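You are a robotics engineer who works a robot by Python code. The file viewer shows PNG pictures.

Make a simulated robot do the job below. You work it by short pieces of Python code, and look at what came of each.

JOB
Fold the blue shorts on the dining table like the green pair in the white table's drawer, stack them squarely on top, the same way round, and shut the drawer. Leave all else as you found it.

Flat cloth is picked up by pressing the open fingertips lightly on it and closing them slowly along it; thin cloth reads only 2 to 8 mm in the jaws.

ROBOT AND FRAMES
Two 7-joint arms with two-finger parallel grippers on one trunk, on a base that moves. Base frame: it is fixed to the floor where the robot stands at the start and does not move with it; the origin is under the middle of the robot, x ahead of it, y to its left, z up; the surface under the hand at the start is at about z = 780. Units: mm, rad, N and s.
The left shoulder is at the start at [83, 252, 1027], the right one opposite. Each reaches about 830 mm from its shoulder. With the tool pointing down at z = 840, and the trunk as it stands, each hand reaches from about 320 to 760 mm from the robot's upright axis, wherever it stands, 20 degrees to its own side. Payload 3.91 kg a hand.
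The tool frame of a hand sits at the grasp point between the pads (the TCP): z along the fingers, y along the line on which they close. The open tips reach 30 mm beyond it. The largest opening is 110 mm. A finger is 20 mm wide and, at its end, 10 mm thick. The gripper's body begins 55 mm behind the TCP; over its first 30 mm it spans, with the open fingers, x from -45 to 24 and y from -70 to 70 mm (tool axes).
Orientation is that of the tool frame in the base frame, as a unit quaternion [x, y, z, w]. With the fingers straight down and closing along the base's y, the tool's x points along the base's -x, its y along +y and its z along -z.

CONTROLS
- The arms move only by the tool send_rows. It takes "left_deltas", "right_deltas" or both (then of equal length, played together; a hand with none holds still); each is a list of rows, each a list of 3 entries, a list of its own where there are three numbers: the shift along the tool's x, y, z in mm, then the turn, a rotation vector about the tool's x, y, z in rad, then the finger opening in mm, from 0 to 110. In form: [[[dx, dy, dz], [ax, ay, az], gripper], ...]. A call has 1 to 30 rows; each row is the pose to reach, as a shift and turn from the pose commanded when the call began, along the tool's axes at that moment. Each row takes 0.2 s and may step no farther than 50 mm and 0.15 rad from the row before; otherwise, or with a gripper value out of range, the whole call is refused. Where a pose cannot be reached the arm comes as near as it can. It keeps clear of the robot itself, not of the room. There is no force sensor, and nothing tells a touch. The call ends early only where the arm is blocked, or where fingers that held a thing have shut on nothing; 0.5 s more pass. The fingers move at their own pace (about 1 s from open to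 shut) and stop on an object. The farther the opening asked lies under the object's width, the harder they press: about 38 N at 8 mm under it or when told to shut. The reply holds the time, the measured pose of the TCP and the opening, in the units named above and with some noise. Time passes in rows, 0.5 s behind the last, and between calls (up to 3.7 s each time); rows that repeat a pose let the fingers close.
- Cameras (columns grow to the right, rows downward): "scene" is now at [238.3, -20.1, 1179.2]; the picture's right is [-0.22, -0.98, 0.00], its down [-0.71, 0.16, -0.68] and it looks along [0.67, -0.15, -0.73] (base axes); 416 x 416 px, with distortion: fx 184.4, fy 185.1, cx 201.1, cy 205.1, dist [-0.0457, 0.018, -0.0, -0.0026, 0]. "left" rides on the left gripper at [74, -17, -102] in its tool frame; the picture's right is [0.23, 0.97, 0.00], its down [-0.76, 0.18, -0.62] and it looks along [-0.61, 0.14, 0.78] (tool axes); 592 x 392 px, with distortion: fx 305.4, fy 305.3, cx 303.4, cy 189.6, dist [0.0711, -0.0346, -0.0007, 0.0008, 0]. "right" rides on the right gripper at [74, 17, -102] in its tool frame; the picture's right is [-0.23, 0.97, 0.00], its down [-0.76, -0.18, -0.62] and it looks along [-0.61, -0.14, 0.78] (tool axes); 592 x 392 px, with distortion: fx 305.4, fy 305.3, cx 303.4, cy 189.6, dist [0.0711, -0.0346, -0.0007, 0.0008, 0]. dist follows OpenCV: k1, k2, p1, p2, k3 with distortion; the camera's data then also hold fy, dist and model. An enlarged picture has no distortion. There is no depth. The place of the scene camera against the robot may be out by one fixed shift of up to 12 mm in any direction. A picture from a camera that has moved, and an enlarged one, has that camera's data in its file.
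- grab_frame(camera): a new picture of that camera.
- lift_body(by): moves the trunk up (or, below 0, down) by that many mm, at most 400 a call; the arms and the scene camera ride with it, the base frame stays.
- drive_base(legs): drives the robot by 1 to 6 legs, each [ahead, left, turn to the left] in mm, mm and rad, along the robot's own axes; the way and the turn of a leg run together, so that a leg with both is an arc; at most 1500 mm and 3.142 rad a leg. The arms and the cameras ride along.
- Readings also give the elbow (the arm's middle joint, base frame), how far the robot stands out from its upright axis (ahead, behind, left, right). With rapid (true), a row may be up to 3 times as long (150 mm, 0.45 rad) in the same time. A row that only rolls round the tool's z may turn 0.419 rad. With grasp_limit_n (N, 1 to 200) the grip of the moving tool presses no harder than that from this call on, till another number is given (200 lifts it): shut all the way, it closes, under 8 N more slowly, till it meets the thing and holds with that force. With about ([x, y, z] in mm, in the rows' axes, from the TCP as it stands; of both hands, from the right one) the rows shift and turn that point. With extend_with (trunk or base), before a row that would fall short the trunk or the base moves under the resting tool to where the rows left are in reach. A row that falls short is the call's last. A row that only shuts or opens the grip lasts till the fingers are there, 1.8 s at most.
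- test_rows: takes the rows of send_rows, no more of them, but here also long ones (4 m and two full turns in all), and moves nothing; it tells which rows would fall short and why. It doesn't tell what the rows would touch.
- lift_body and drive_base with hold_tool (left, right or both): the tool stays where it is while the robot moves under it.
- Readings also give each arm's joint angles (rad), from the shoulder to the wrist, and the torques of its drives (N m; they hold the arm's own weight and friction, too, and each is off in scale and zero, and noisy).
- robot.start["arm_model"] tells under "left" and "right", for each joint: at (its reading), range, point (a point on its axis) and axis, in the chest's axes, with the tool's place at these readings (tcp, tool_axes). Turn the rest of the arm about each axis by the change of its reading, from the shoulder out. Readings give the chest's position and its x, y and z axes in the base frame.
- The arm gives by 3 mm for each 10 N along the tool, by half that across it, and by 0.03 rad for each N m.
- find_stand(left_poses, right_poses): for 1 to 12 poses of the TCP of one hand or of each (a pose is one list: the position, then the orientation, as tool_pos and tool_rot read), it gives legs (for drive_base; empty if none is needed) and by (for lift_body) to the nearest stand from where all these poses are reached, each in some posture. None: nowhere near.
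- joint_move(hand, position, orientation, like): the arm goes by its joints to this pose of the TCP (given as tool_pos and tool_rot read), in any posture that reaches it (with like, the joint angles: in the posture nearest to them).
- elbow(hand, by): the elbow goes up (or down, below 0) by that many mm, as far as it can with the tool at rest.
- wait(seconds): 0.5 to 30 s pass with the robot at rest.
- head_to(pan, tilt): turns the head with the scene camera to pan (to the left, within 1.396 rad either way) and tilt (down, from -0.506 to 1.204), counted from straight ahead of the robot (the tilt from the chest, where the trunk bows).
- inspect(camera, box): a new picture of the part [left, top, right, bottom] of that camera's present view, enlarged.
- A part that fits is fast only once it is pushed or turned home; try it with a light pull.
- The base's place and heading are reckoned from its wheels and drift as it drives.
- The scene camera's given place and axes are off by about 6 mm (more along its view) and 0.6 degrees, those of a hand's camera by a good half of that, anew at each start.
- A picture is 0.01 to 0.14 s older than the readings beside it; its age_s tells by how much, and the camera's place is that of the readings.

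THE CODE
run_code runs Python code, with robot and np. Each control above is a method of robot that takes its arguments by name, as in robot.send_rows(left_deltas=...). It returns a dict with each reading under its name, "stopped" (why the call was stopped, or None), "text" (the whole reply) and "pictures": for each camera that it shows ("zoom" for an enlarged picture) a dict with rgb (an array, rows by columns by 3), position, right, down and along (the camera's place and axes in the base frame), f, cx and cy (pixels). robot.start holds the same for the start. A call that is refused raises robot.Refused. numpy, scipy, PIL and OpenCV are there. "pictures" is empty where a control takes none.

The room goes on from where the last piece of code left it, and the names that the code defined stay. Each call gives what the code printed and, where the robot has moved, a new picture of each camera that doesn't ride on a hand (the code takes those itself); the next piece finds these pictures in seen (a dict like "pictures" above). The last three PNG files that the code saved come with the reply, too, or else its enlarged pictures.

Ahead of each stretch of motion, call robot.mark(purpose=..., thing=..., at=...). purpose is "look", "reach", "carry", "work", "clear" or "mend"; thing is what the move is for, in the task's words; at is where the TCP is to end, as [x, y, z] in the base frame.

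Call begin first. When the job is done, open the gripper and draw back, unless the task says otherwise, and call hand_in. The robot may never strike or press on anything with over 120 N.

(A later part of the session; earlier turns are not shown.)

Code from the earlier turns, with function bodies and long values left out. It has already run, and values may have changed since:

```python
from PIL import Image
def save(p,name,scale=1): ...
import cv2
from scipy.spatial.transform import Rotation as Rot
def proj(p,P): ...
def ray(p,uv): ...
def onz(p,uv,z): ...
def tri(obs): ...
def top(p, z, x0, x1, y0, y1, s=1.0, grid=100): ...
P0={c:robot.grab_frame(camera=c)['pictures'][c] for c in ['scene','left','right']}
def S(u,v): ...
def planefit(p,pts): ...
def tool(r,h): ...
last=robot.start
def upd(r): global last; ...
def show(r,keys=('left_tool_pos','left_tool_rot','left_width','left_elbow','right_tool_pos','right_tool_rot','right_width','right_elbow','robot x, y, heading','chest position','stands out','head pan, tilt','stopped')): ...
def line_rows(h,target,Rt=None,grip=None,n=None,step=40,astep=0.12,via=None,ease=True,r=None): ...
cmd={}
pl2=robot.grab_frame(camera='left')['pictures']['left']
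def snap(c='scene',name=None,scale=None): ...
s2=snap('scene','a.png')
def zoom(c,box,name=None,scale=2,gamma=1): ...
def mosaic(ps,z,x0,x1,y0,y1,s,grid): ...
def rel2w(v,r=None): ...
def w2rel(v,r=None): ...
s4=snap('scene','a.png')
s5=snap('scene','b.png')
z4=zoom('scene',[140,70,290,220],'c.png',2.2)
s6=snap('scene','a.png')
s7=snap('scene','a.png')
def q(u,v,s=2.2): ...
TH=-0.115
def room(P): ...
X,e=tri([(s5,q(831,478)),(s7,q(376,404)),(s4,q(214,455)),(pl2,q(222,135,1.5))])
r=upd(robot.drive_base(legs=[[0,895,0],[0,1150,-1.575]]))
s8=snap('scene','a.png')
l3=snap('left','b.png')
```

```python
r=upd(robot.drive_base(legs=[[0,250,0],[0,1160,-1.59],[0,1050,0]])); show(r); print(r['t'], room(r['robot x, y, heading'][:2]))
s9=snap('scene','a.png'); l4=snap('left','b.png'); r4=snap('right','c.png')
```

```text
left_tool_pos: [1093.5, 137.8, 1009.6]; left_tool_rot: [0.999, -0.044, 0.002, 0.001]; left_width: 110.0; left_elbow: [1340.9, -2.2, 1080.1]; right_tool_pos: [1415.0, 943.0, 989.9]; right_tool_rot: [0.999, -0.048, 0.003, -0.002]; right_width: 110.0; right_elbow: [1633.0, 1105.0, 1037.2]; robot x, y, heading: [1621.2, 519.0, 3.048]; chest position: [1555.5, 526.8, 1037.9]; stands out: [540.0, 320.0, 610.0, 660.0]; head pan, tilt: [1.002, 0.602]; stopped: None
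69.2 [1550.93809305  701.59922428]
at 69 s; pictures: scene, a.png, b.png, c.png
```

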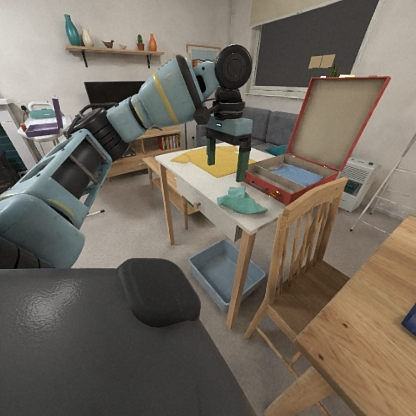

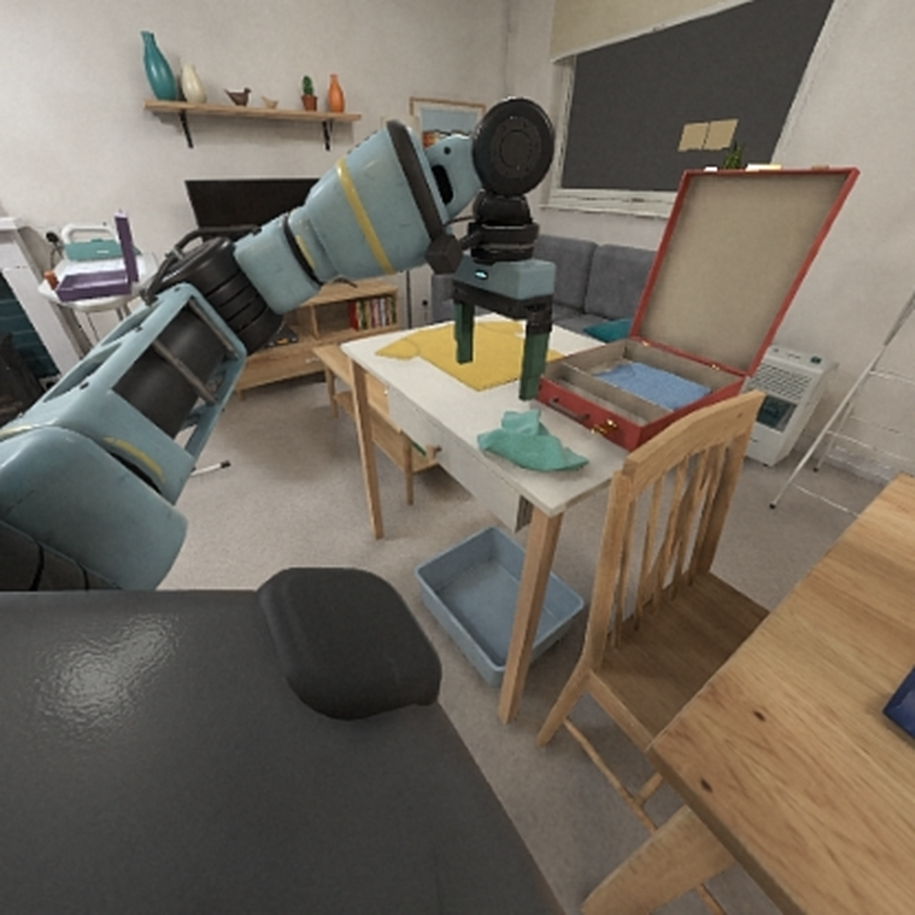

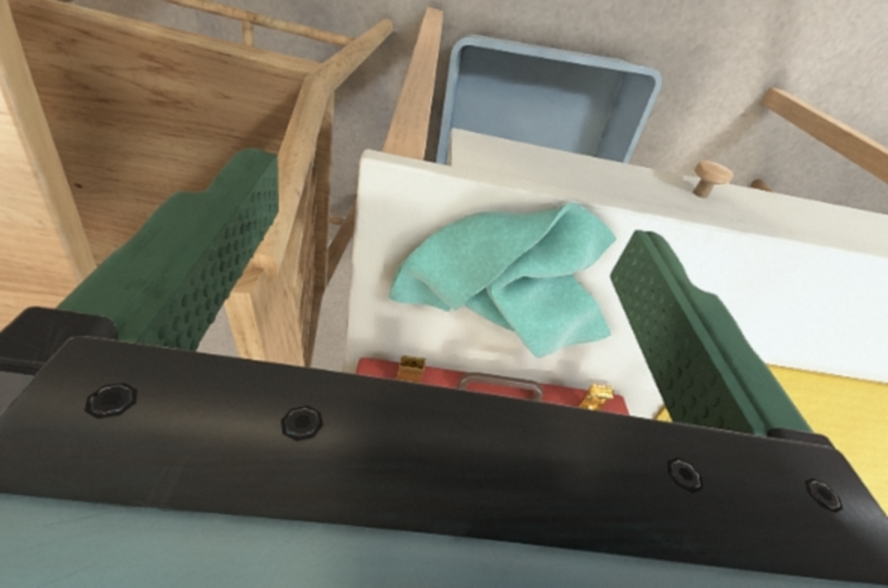

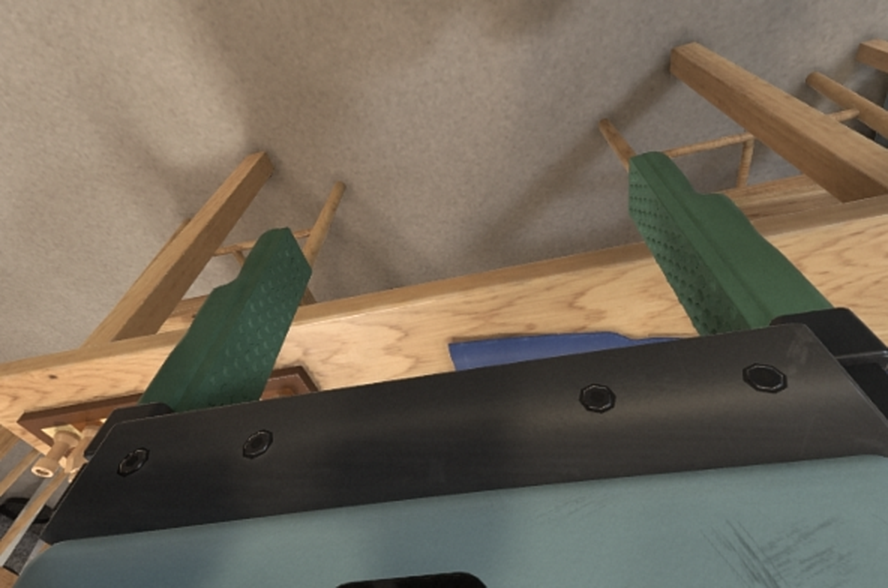

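```python
z7=zoom('scene',[165,160,265,260],'a.png',2.2)
z8=zoom('left',[290,60,540,170],'b.png',1.6)
```

```text
at 69 s; pictures: a.png, b.png
```

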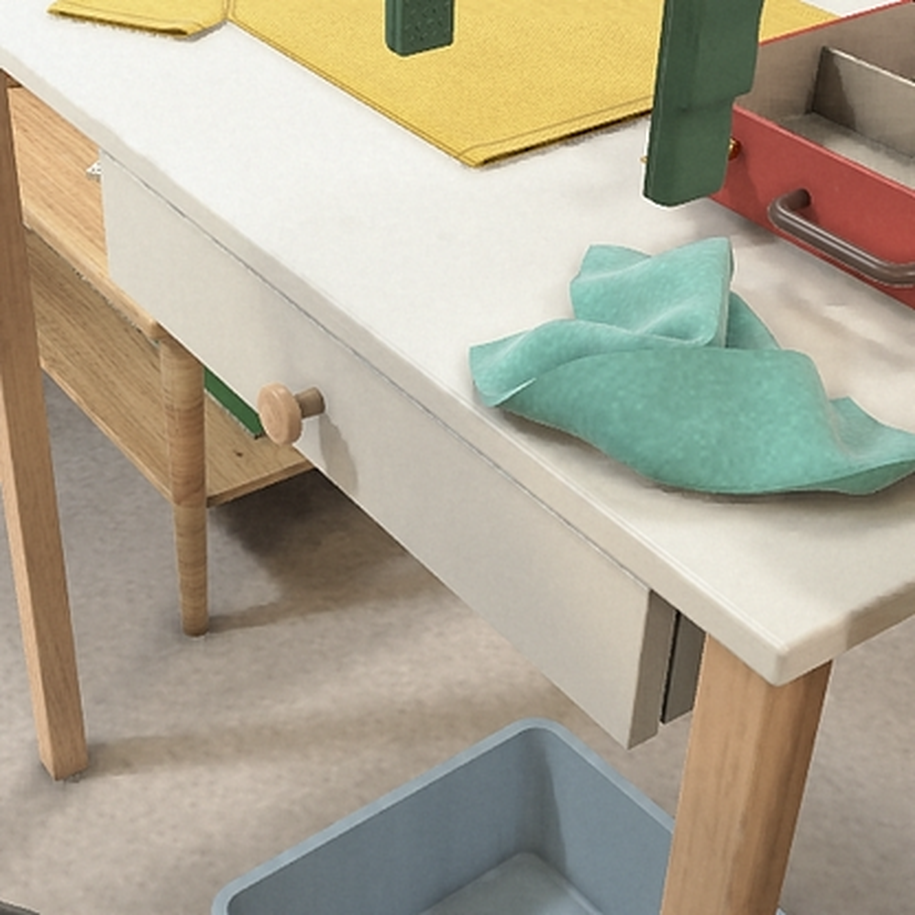

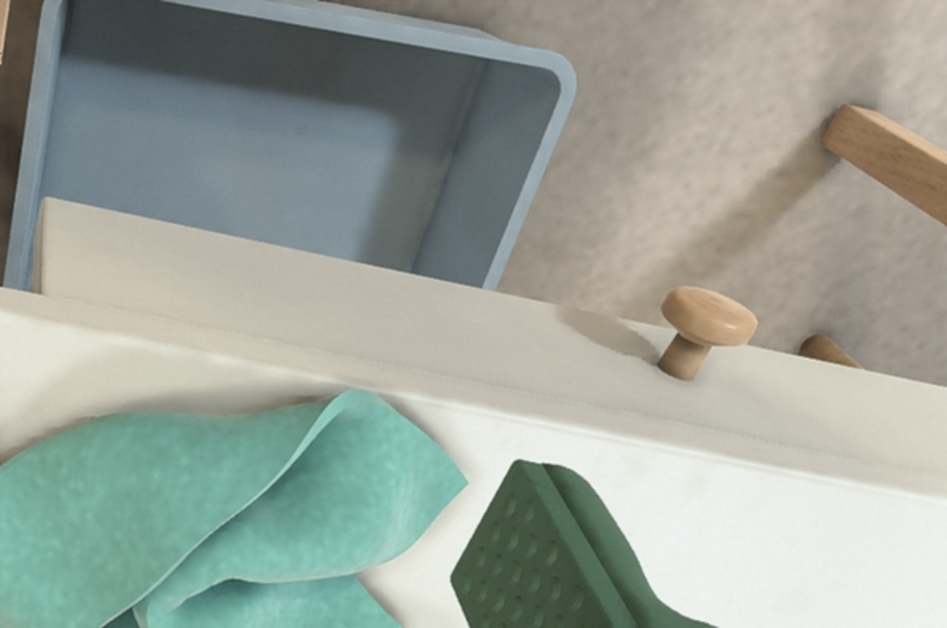

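```python
def T(obs,name=''):
    X,e=tri(obs); print(name,X.round(1),'rel',w2rel(X).round(1),np.round(e,1)); return X
kn=T([(z7,q(281,413)),(z8,q(709,316,1.6))],'knob head')
kb=T([(z7,q(320,401)),(z8,q(678,368,1.6))],'knob base')
fb=T([(z7,q(630,748)),(z8,q(47,198,1.6))],'front bottom right')
ft=T([(z7,q(650,590)),(z8,q(42,294,1.6))],'front top right')
tc=T([(z7,q(779,650)),(l4,q(364,160,1.5))],'table corner')
lg=T([(z7,q(65,779)),(z8,q(835,125,1.6))],'leg')
print('front bottom left',onz(z7,q(110,282),fb[2]).round(),'top left',onz(z7,q(102,153),ft[2]).round())
print('table far corner',onz(s9,q(342,345),tc[2]).round())
print('knob dia', np.linalg.norm(kn-z7['position'])*np.linalg.norm(ray(z7,q(281,383))-ray(z7,q(283,445))), np.linalg.norm(kn-z8['position'])*np.linalg.norm(ray(z8,q(661,305,1.6))-ray(z8,q(757,326,1.6))))
print('dining corner',onz(s9,q(649,750),755).round(),onz(s9,q(905,473),755).round())
```

```text
knob head [1026.3  -85.8  748.3] rel [535.7 657.7 748.3] [6.1 6.1]
knob base [1005.7  -84.1  747.5] rel [556.4 658.  747.5] [7.4 7.4]
front bottom right [1009.1  131.8  684.5] rel [573.3 442.7 684.5] [8.4 8.4]
front top right [1011.6  133.2  773.2] rel [570.9 441.1 773.2] [8. 8.]
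table corner [1015.1  197.8  789.8] rel [573.5 376.4 789.8] [7.1 7.1]
leg [ 939.5 -567.8   40.7] rel [ 577.2 1145.8   40.7] [11.7 11.7]
front bottom left [ 966. -335.  684.] top left [ 966. -331.  773.]
table far corner [ 937. -633.  790.]
knob dia 29.71216478008161 29.218907169772326
dining corner [1163.  457.  755.] [372. 527. 755.]
at 69 s; pictures: none, as the robot has not moved
```

```python
R0=Rot.from_quat([0,1,0,0])
def Rd(yaw,tilt=0,roll=0): return Rot.from_euler('z',yaw)*Rot.from_euler('y',-tilt)*Rot.from_euler('x',roll)*R0
robot.mark(purpose='reach',thing="the drawer's knob",at=[1028,-90,765])
r=upd(robot.drive_base(legs=[[-125,505,0]])); show(r); print(r['t'])
r=upd(robot.head_to(pan=0.15,tilt=0.85))
s10=snap('scene','a.png'); l5=snap('left','b.png')
uv=proj(s10,[kn])[0]; print(uv)
z9=zoom('scene',[int(uv[0]-40),int(uv[1]-40),int(uv[0]+40),int(uv[1]+40)],'c.png',2.2)
```

```text
left_tool_pos: [1160.5, -363.5, 1009.9]; left_tool_rot: [0.999, -0.051, 0.002, 0.002]; left_width: 110.0; left_elbow: [1406.0, -506.9, 1080.3]; right_tool_pos: [1493.4, 437.2, 989.7]; right_tool_rot: [0.998, -0.056, 0.003, -0.002]; right_width: 110.0; right_elbow: [1715.0, 595.9, 1037.1]; robot x, y, heading: [1694.2, 8.9, 3.031]; chest position: [1628.1, 18.9, 1038.0]; stands out: [540.0, 320.0, 610.0, 660.0]; head pan, tilt: [1.002, 0.602]; stopped: None
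74.2
[173.5352585  192.18165201]
at 76 s; pictures: scene, a.png, b.png, c.png
```

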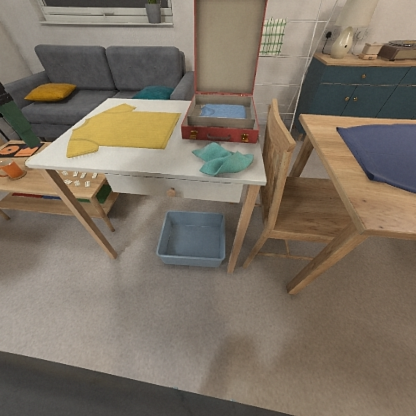

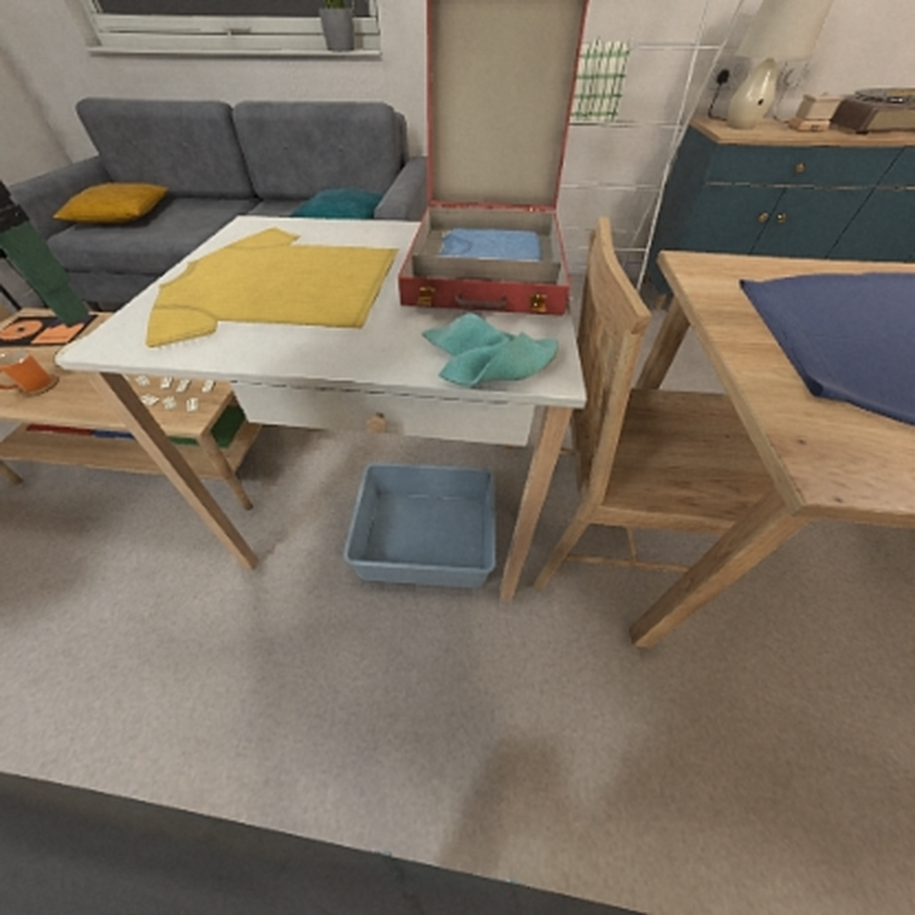

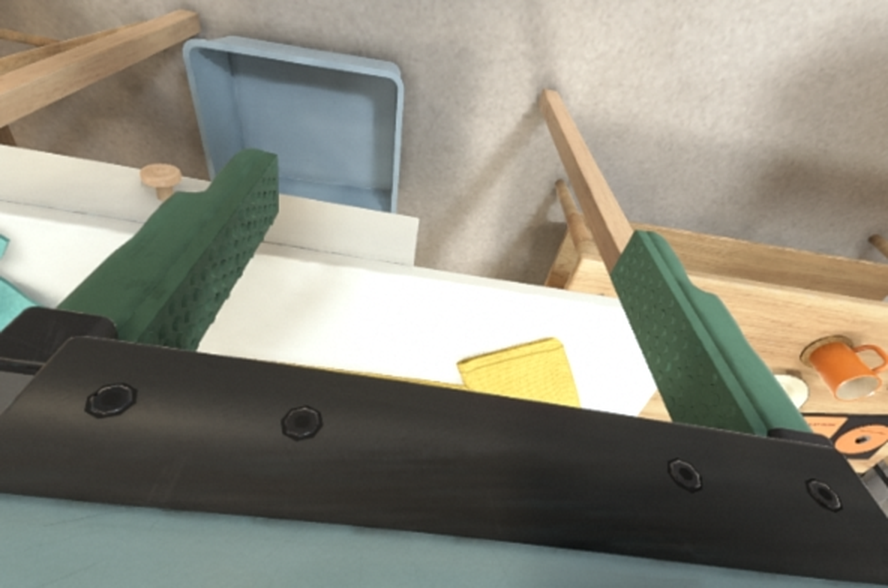

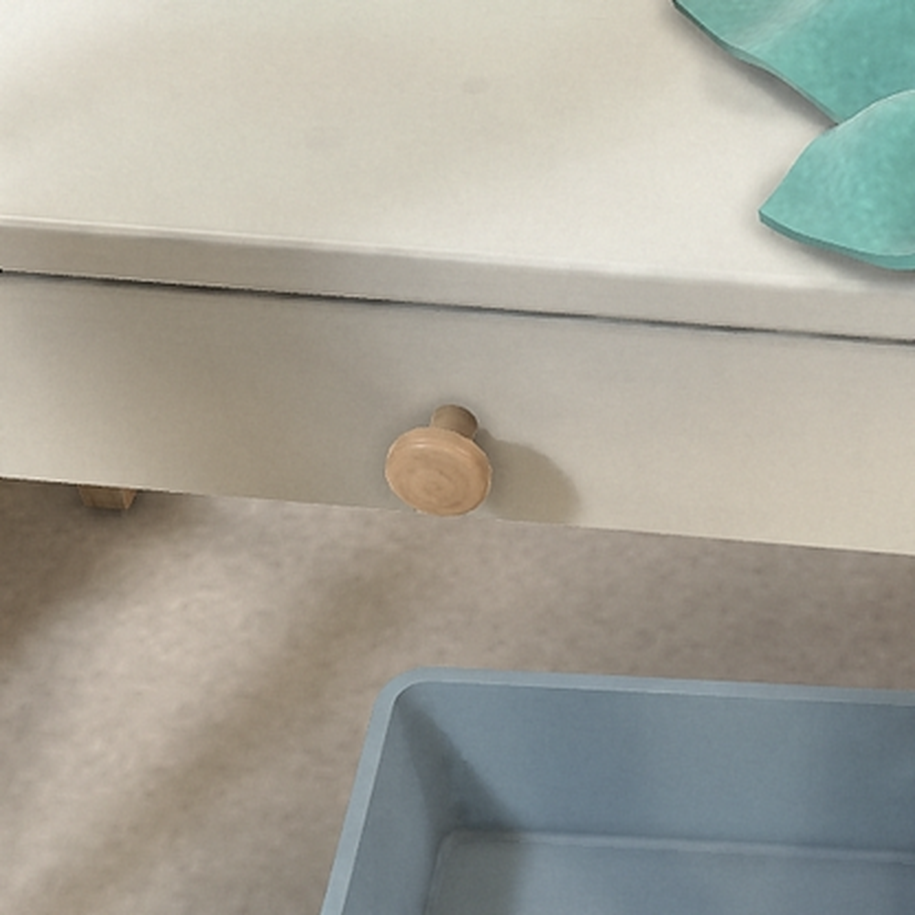

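```python
k1=T([(z9,q(438,470)),(l5,q(160,176,1.5))],'knob scene+left')
k2=T([(z8,q(709,316,1.6)),(l5,q(160,176,1.5))],'knob left+left')
k3=T([(z9,q(438,470)),(z7,q(281,413))],'knob scene+scene')
a=onz(s10,q(247,421),680);b=onz(s10,q(526,445),680);print(a,b,np.arctan2(*(b-a)[[0,1]]))
a=onz(s10,q(57,357),785);b=onz(s10,q(585,397),785);print(a,b,np.arctan2(*(b-a)[[0,1]]))
a=onz(l5,q(0,144,1.5),680);b=onz(l5,q(419,217,1.5),680);print(a,b,np.arctan2(*(a-b)[[0,1]]))
YD=np.pi-0.095
fw=np.array([np.cos(YD),np.sin(YD),0]); lf=np.array([-np.sin(YD),np.cos(YD),0]); up=np.array([0,0,1.])
def rows_for(h,poses,start=None):
    pos,R=start or (cmd[h] if h in cmd else tool(last,h))
    return [[list(map(float,R.inv().apply(np.array(P)-pos))),list(map(float,(R.inv()*Q).as_rotvec())),float(g)] for P,Q,g in poses]
for tilt in (0.2,0.35):
    Rk=Rd(YD,tilt); G=k1-Rk.apply([0,0,18])
    ps=[(G-Rk.apply([0,0,70]),Rk,60),(G,Rk,60)]+[(G-fw*d,Rk,0) for d in (100,200,300,350,400)]
    t=robot.test_rows(left_deltas=rows_for('left',ps)); print(tilt,t['text'])
```

```text
knob scene+left [1004.7 -104.9  711.5] rel [672.7 188.9 711.5] [8.5 8.5]
knob left+left [1016.5 -113.   714.6] rel [660.1 195.7 714.6] [1.1 1.1]
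knob scene+scene [1010.9  -98.4  731.7] rel [667.3 181.7 731.7] [1.9 1.9]
[ 961.36096129 -342.83325218  680.        ] [998.17296472 142.14523524 680.        ] 0.075759132794916
[ 928.65597967 -641.03116992  785.        ] [995.51222651 213.59913771 785.        ] 0.07806927231682205
[1010.31914071   45.56325069  680.        ] [ 983.08850992 -348.85480041  680.        ] 0.06893064063970512
0.2 left hand would fall short: row 6, 7 (row 6: joint 4 at its end (1 is at the shoulder); short by 22.0 mm and 0.0 rad; the last pose is in reach with the trunk moved by 100.0 mm; with extend_with the robot looks for a place from which the rows are in reach)
0.35 left hand would fall short: row 6, 7 (row 6: joint 4 at its end (1 is at the shoulder); short by 48.0 mm and 0.0 rad; the last pose is in reach with the trunk moved by 100.0 mm; with extend_with the robot looks for a place from which the rows are in reach)
at 76 s; pictures: scene
```

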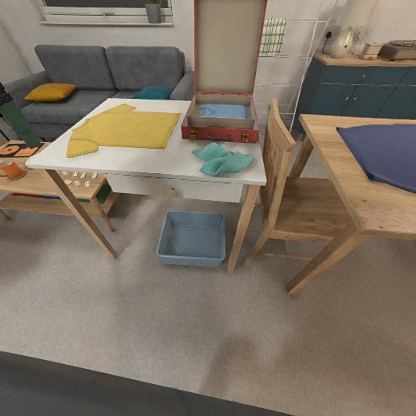

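```python
YD=np.pi-0.076
fw=np.array([np.cos(YD),np.sin(YD),0]); lf=np.array([-np.sin(YD),np.cos(YD),0])
def interp(P0_,R0_,g0,P1,R1,g1,n,ease=0.5):
    rv=(R0_.inv()*R1).as_rotvec(); out=[]
    for i in range(1,n+1):
        s=i/n; s=(1-ease)*s+ease*(3*s*s-2*s**3)
        out.append((np.array(P0_)+(np.array(P1,float)-P0_)*s,R0_*Rot.from_rotvec(rv*s),g0+(g1-g0)*min(1,i/max(1,n-1))))
    return out
Rk=Rd(YD,0.2)
pre=np.array([1012,-108,722.])-Rk.apply([0,0,125])
p0,q0=tool(last,'left')
ps=interp(p0,q0,110,pre,Rk,64,11)
robot.mark(purpose='reach',thing="the drawer's knob",at=[1016,-108,740])
r=upd(robot.send_rows(left_deltas=rows_for('left',ps))); show(r)
l6=snap('left','a.png')
uv=proj(l6,[[1012,-108,722.]])[0]; print(uv)
z10=zoom('left',[int(uv[0]-75),int(uv[1]-50),int(uv[0]+75),int(uv[1]+50)],'b.png',1.6)
s11=snap('scene','c.png')
```

```text
left_tool_pos: [1036.3, -109.9, 845.2]; left_tool_rot: [0.994, -0.037, -0.1, -0.004]; left_width: 64.0; left_elbow: [1272.0, -349.1, 1034.0]; right_tool_pos: [1493.7, 436.2, 990.0]; right_tool_rot: [0.998, -0.056, 0.003, -0.002]; right_width: 110.0; right_elbow: [1715.0, 595.9, 1037.1]; robot x, y, heading: [1694.2, 8.6, 3.031]; chest position: [1628.2, 18.1, 1037.9]; stands out: [670.0, 320.0, 470.0, 660.0]; head pan, tilt: [0.15, 0.848]; stopped: None
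[303.00266763  75.68729594]
at 78 s; pictures: scene, a.png, b.png, c.png
```

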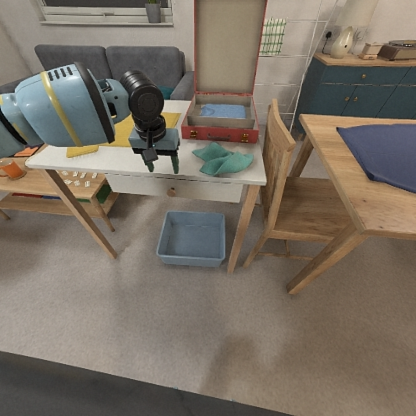

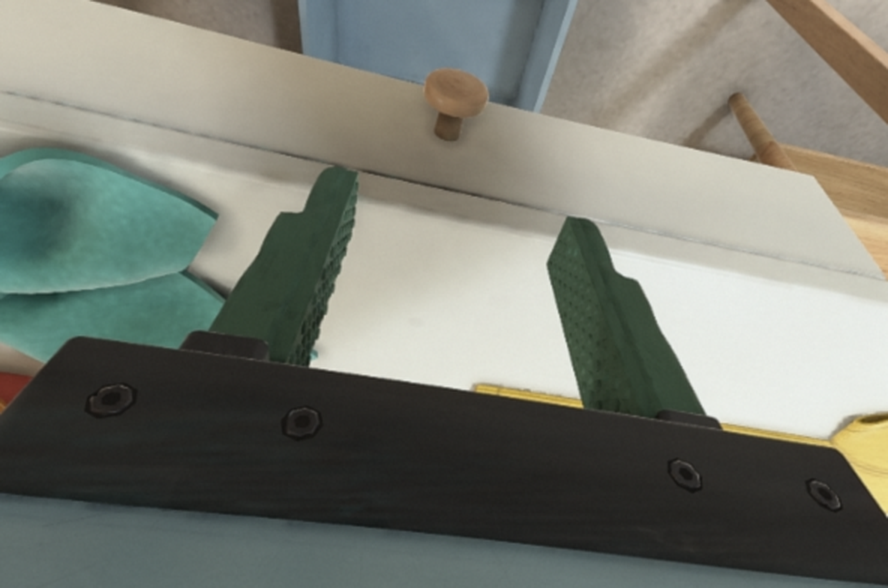

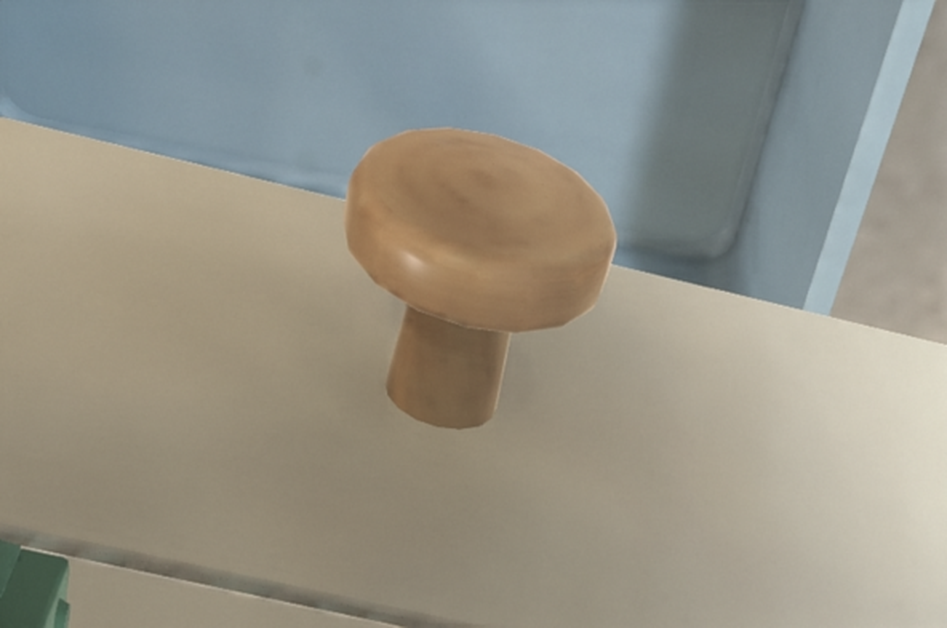

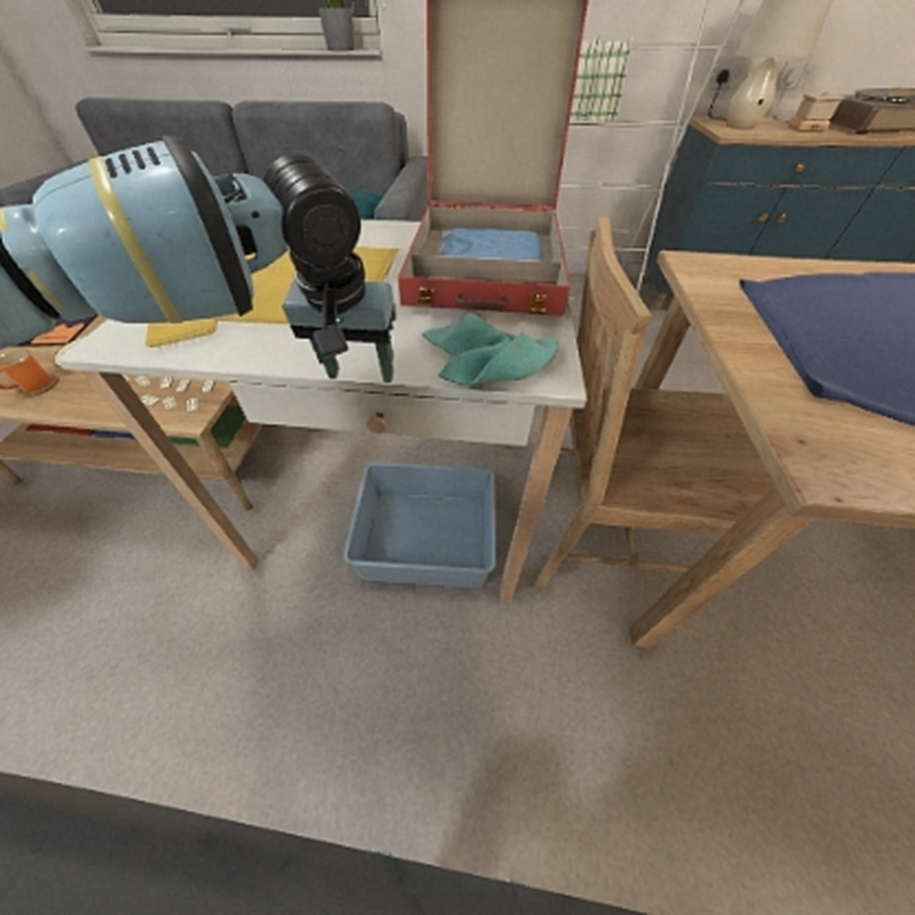

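```python
k4=T([(z10,q(481,229,1.6)),(l5,q(160,176,1.5))],'knob left+left')
k5=T([(z10,q(481,229,1.6)),(z9,q(438,470))],'knob left+scene')
T([(l6,q(815,177,1.5)),(l5,q(419,217,1.5))],'front bottom left')
T([(l6,q(218,217,1.5)),(l5,q(10,238,1.5))],'cloth tip')
print('dia',np.linalg.norm(k4-z10['position'])*np.linalg.norm(ray(z10,q(346,205,1.6))-ray(z10,q(616,250,1.6))))
def tips(r,h):
    pos,R=tool(r,h); w=r[h+'_width']/2
    return np.array([pos+R.apply([x,y,30]) for y in(-w,w) for x in (10,-10)])
def overlay(z,P,name,scale=2,col=(255,0,0)):
    im=cv2.resize(z['rgb'],None,fx=scale,fy=scale,interpolation=cv2.INTER_CUBIC)
    for u in proj(z,np.array(P)):
        cv2.drawMarker(im,(int((u[0]+.5)*scale),int((u[1]+.5)*scale)),col,cv2.MARKER_CROSS,9,1)
    Image.fromarray(im).save(name)
z11=zoom('scene',[135,140,195,200])
overlay(z11,list(tips(last,'left'))+[k4],'a.png',2.2)
z12=zoom('left',[190,80,430,220]); overlay(z12,tips(last,'left'),'b.png',1.6)
overlay(r4,[],'c.png') if False else None
rr=snap('right'); overlay(rr,tips(last,'right'),'c.png',1.8)
```

```text
knob left+left [1012.2 -107.9  705.8] rel [664.9 191.1 705.8] [1.6 1.6]
knob left+scene [1029.7 -100.4  743.4] rel [648.4 181.6 743.4] [7. 7.]
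front bottom left [ 975.6 -348.7  667.2] rel [674.8 434.4 667.2] [0. 0.]
cloth tip [967.7  -4.7 768.5] rel [720.6  93.4 768.5] [1.3 1.3]
dia 32.861017006152316
at 78 s; pictures: a.png, b.png, c.png
```

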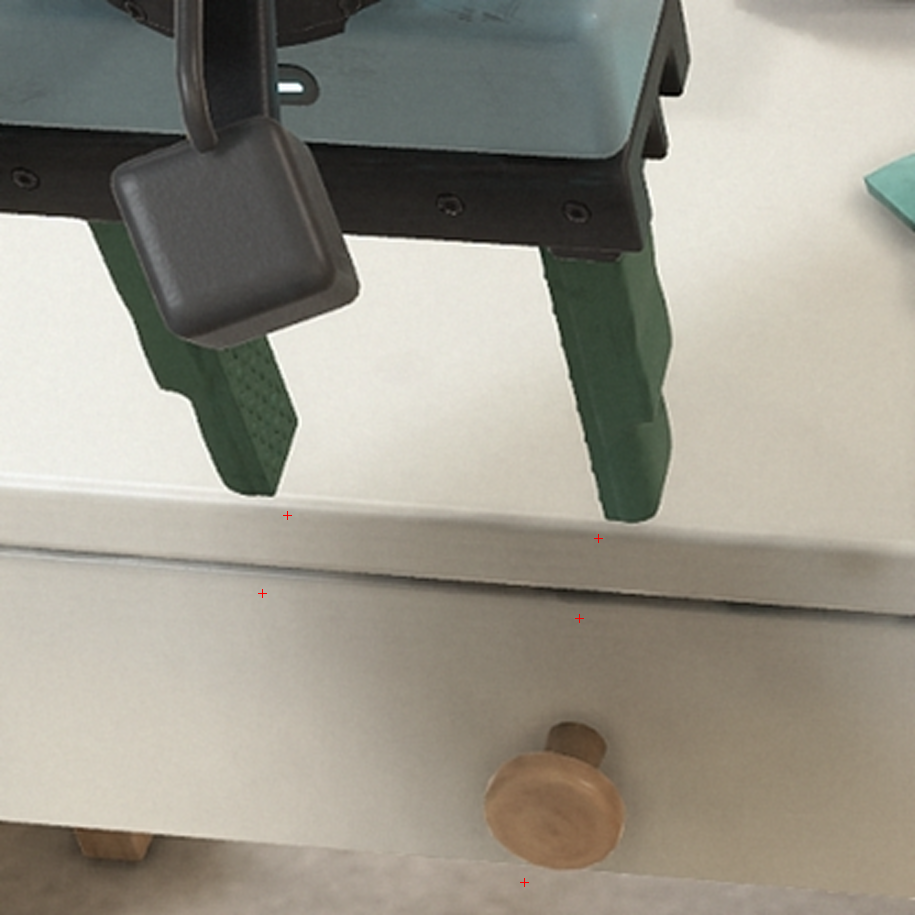

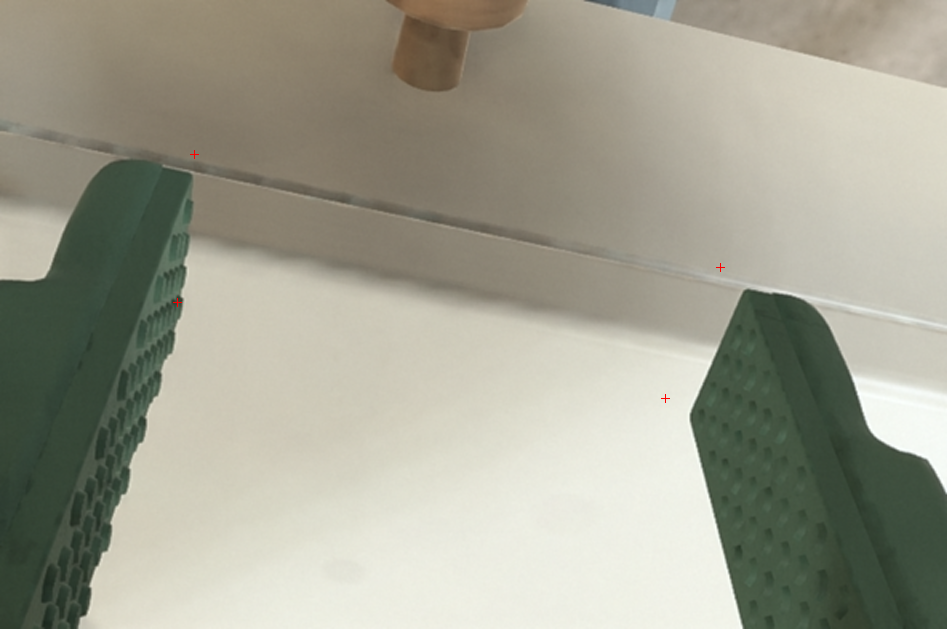

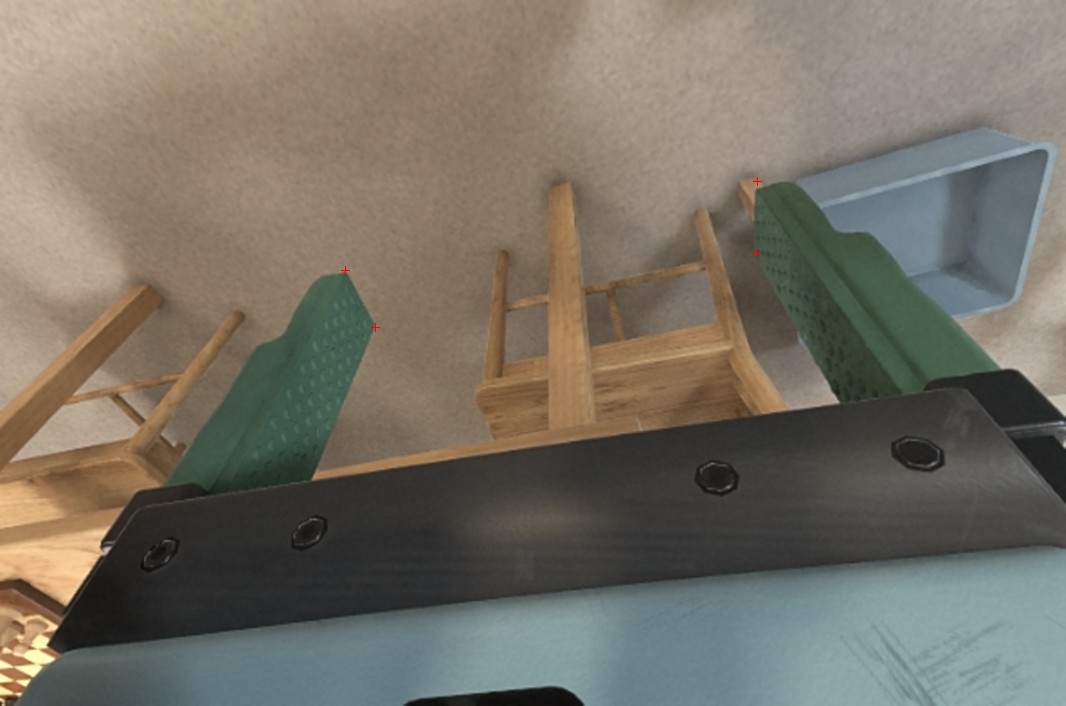

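```python
KN=np.array([1016,-107,706.])
G=KN-Rk.apply([0,0,19])
p0,q0=tool(last,'left')
ps=interp(p0,q0,64,G,Rk,64,5,ease=0.8)
r=upd(robot.send_rows(left_deltas=rows_for('left',ps))); show(r)
cmd['left']=(G,Rk)
l7=snap('left','a.png')
```

```text
left_tool_pos: [1020.5, -106.7, 723.9]; left_tool_rot: [0.994, -0.038, -0.1, -0.005]; left_width: 64.0; left_elbow: [1269.0, -326.1, 974.0]; right_tool_pos: [1493.7, 436.3, 990.1]; right_tool_rot: [0.998, -0.056, 0.003, -0.002]; right_width: 110.0; right_elbow: [1715.0, 595.9, 1037.1]; robot x, y, heading: [1694.2, 8.6, 3.031]; chest position: [1628.2, 18.2, 1037.9]; stands out: [690.0, 320.0, 450.0, 660.0]; head pan, tilt: [0.15, 0.848]; stopped: None
at 80 s; pictures: scene, a.png
```

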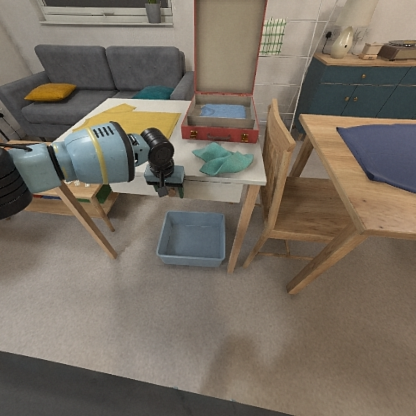

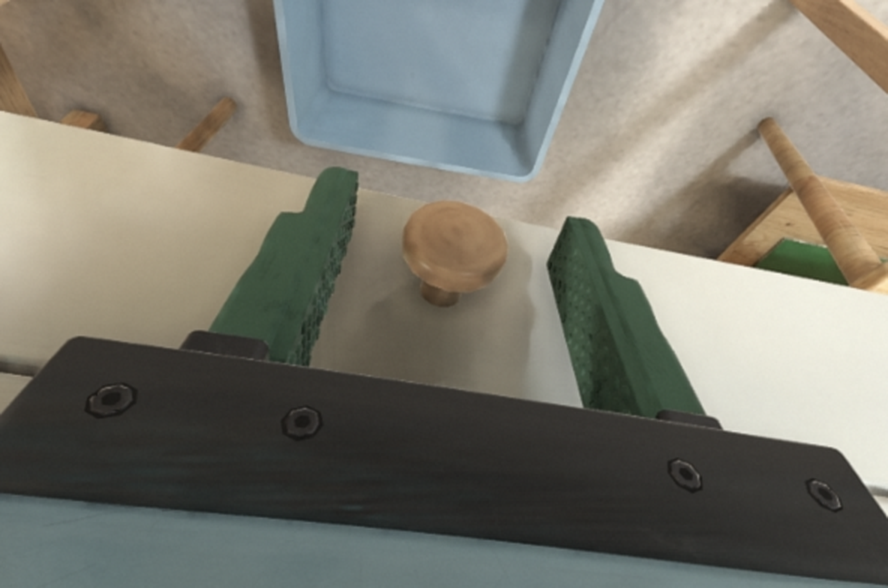

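```python
k6=T([(z10,q(481,229,1.6)),(l7,q(455,246,1.5))],'knob')
p0,q0=tool(last,'left'); print('in tool',q0.inv().apply(k6-p0))
robot.mark(purpose='work',thing="pull the white table's drawer open",at=list(G-fw*300))
r=upd(robot.send_rows(left_deltas=[[[0,0,0],[0,0,0],0]])); show(r,('left_tool_pos','left_tool_rot','left_width','stopped'))
if 24<r['left_width']<38:
    ps=interp(G,Rk,0,G-fw*300,Rk,0,16,ease=0.7)
    r=upd(robot.send_rows(left_deltas=rows_for('left',ps))); show(r); print(r['left_joint torques'])
    cmd['left']=(G-fw*300,Rk)
l8=snap('left','a.png'); s12=snap('scene','b.png')
```

```text
knob [1016.5 -107.2  710.7] rel [660.8 189.9 710.7] [0.5 0.5]
in tool [-1.29441981  0.83494424 13.68165727]
left_tool_pos: [1020.7, -105.8, 723.9]; left_tool_rot: [0.994, -0.039, -0.1, -0.006]; left_width: 31.6; stopped: None
left_tool_pos: [1316.8, -127.4, 725.8]; left_tool_rot: [0.994, -0.036, -0.107, -0.009]; left_width: 31.6; left_elbow: [1328.0, -435.0, 965.1]; right_tool_pos: [1493.7, 437.3, 989.7]; right_tool_rot: [0.998, -0.056, 0.003, -0.001]; right_width: 110.0; right_elbow: [1713.9, 595.9, 1035.9]; robot x, y, heading: [1694.2, 8.7, 3.031]; chest position: [1627.9, 19.2, 1037.4]; stands out: [400.0, 320.0, 550.0, 660.0]; head pan, tilt: [0.15, 0.848]; stopped: None
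[8.95, 3.58, 1.81, 2.59, 1.34, -1.64, 0.15]
at 84 s; pictures: scene, a.png, b.png
```

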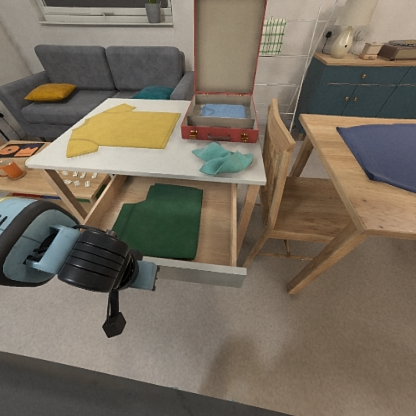

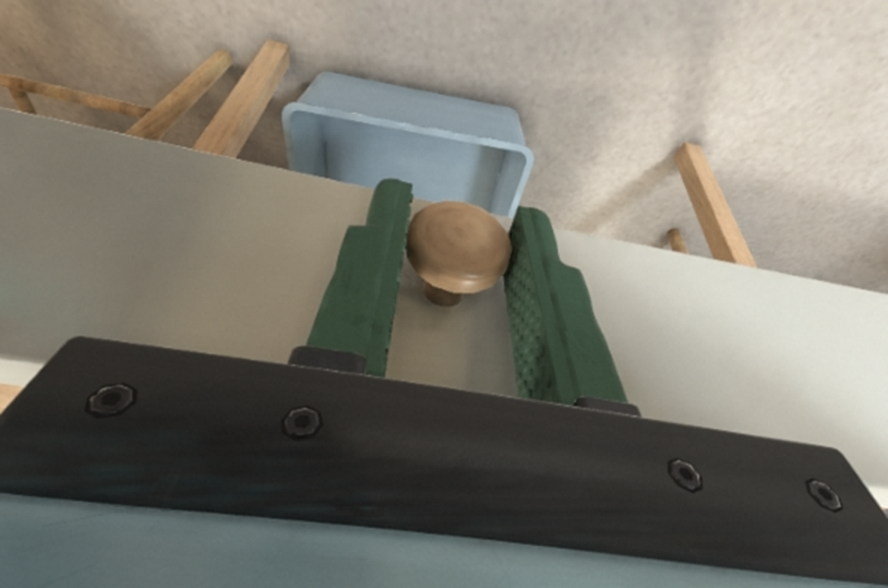

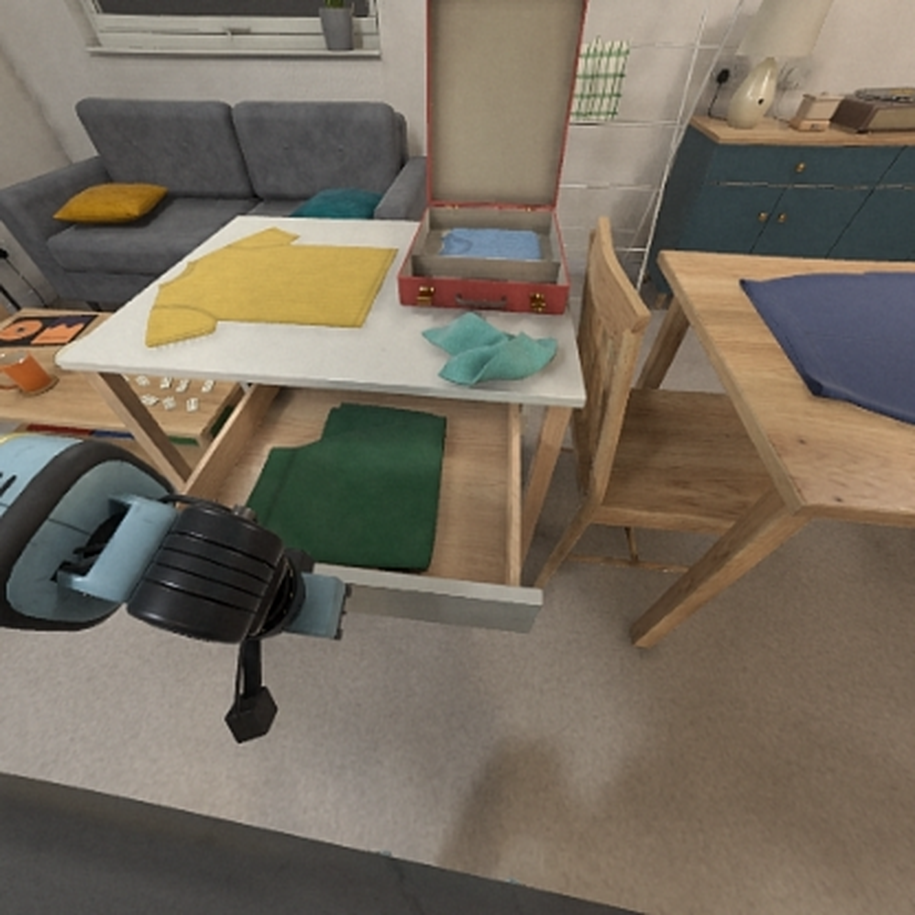

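```python
z13=zoom('scene',[100,165,215,280],'a.png',2.2,0.6)
SC_OFF=np.array([0,0,0.])
def corr(p,r=None):
    # scene camera correction: a shift along the picture's down direction and a little sideways
    p2=dict(p); p2['position']=p['position']+p['down']*17-p['right']*4; return p2
for z in (665,680,695):
    print(z,[w2rel(onz(corr(s12),q(*u),z)).round() for u in [(342,403),(446,418),(428,572),(270,450),(322,440)]])
print('table edge',[w2rel(onz(corr(s12),q(*u),766)).round() for u in [(57,357),(585,397)]])
print('front top',[w2rel(onz(corr(s12),q(*u),745)).round() for u in [(541,590),(541,604),(320,565)]])
```

```text
665 [array([750., 282., 665.]), array([740.,  87., 665.]), array([451.,  68., 665.]), array([621., 364., 665.]), array([656., 286., 665.])]
680 [array([735., 274., 680.]), array([725.,  85., 680.]), array([445.,  66., 680.]), array([609., 354., 680.]), array([643., 278., 680.])]
695 [array([719., 266., 695.]), array([709.,  83., 695.]), array([438.,  64., 695.]), array([597., 343., 695.]), array([630., 270., 695.])]
table edge [array([685., 746., 766.]), array([ 713., -128.,  766.])]
front top [array([413., -64., 745.]), array([398., -64., 745.]), array([405., 179., 745.])]
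at 84 s; pictures: a.png
```

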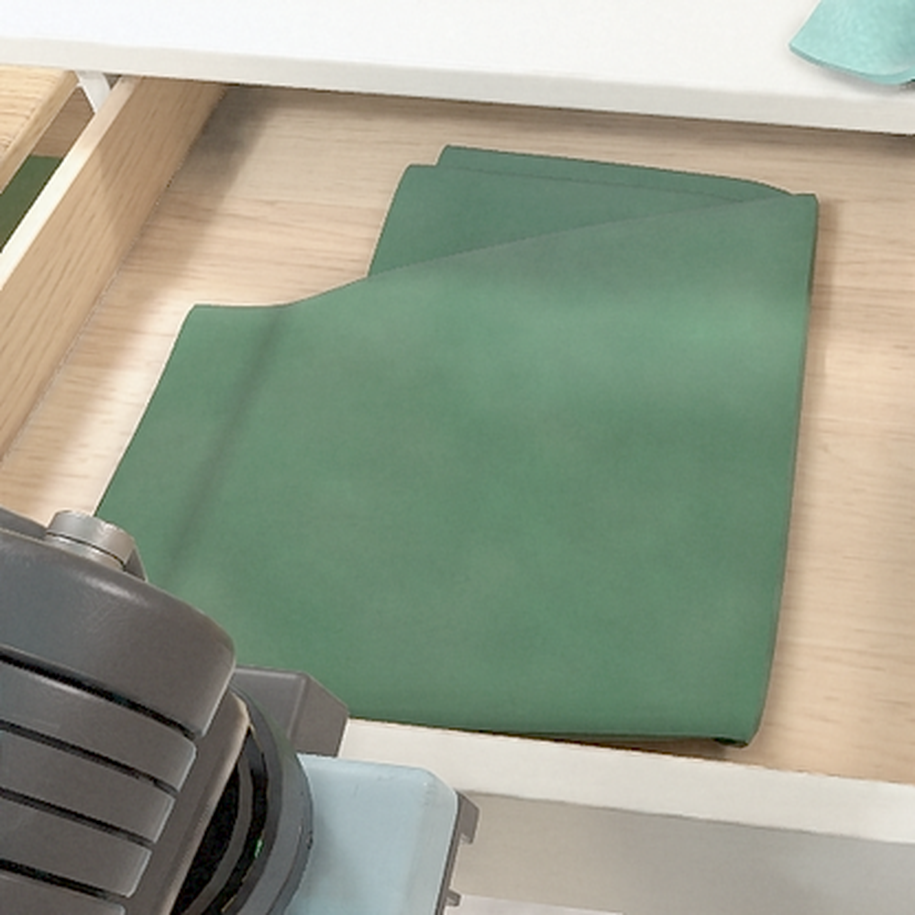

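```python
G1=G-fw*300; G2=G-fw*390
robot.mark(purpose='work',thing="pull the white table's drawer open",at=list(G2))
ps=interp(G1,Rk,0,G2,Rk,0,9,ease=0.3)
r=upd(robot.send_rows(left_deltas=rows_for('left',ps),extend_with='trunk')); print(r['text']); print(G2)
l9=snap('left','a.png'); s13=snap('scene','b.png')
```

```text
t: 88.9
left_tool_pos: [1406.5, -134.3, 726.2]
left_tool_rot: [0.994, -0.037, -0.107, -0.01]
left_width: 31.6
left_joint angles: [1.585, 0.787, -2.039, 2.442, 0.511, -1.424, 1.899]
left_joint torques: [6.87, 5.3, -0.57, 3.7, 1.72, -1.17, 0.09]
left_elbow: [1359.0, -423.9, 995.0]
right_tool_pos: [1493.8, 437.1, 1089.7]
right_tool_rot: [0.998, -0.055, 0.001, -0.003]
right_width: 110.0
right_joint angles: [1.401, 1.962, -0.398, 2.429, 2.143, -1.733, 0.658]
right_joint torques: [2.28, 6.96, 5.41, -3.71, -0.05, 0.0, 0.04]
right_elbow: [1763.1, 570.9, 1216.1]
left joints allow a turn about the tool's z of: [5.236, -2.793]
moved under the tool (ahead, left, up): [0.0, 0.0, 100.0]
trunk travel left (down, up): [-387.0, 127.0]
robot x, y, heading: [1694.2, 8.6, 3.031]
stands out: [360.0, 300.0, 540.0, 640.0]
chest position: [1645.2, 17.1, 1132.3]
chest axes: [[-0.8778, 0.0948, -0.4696], [-0.1078, -0.9942, 0.0007], [-0.4668, 0.0513, 0.8829]]
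head pan, tilt: [0.15, 0.848]
[1408.63804318 -136.89807722  724.62126498]
at 89 s; pictures: scene, a.png, b.png
```

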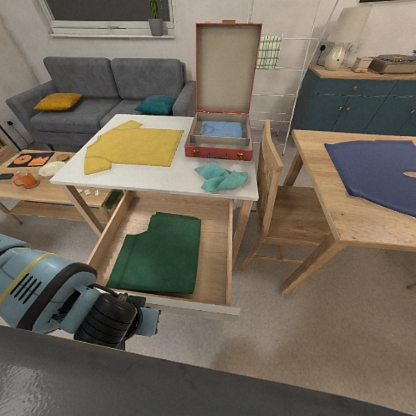

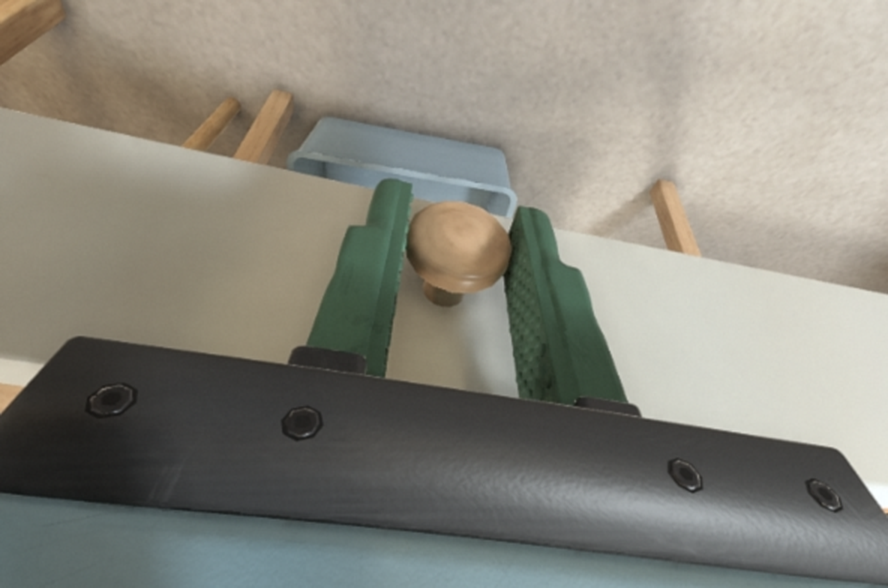

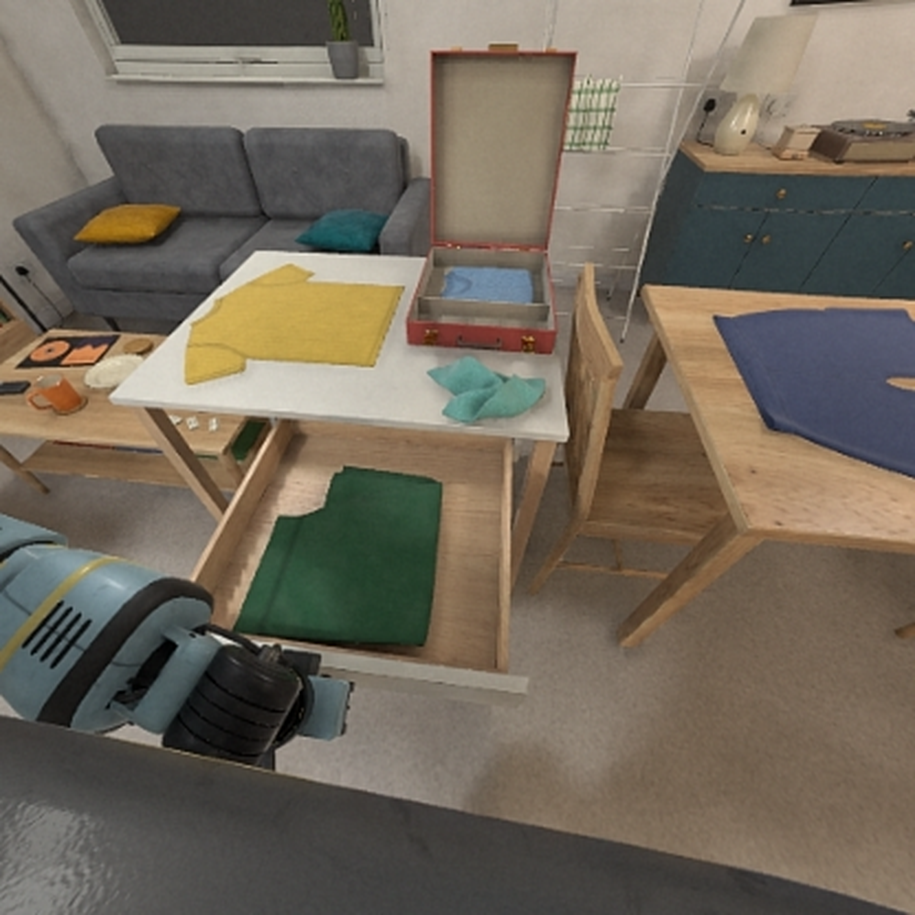

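```python
z14=zoom('scene',[95,195,210,310],'c.png',2.2,0.6)
cmd['left']=(G2,Rk)
A=G2+np.array([0,0,75.])+fw*0
B=rel2w([385,235,905]); RB=Rd(YD,0.0)
robot.mark(purpose='clear',thing="the drawer's knob",at=list(B))
r=upd(robot.send_rows(left_deltas=[[[0,0,0],[0,0,0],60]])); show(r,('left_tool_pos','left_width','stopped'))
cmd.pop('left'); p0,q0=tool(last,'left')
ps=interp(p0,q0,60,A,Rd(YD,0.13),80,3,ease=0.3)+interp(A,Rd(YD,0.13),80,B,RB,110,5,ease=0.4)
rows=rows_for('left',ps)
t=robot.test_rows(left_deltas=rows); print(t['text'])
if 'every row' in t['text']:
    r=upd(robot.send_rows(left_deltas=rows)); show(r)
    l10=snap('left','a.png')
```

```text
left_tool_pos: [1409.3, -138.0, 723.8]; left_width: 59.6; stopped: None
left hand would fall short: row 2, 3, 4, 5 (row 2: joint 4 at its end (1 is at the shoulder); short by 17.0 mm and 0.017 rad; another posture of the arm reaches the last pose; with extend_with the robot looks for a place from which the rows are in reach)
at 90 s; pictures: scene, c.png
```

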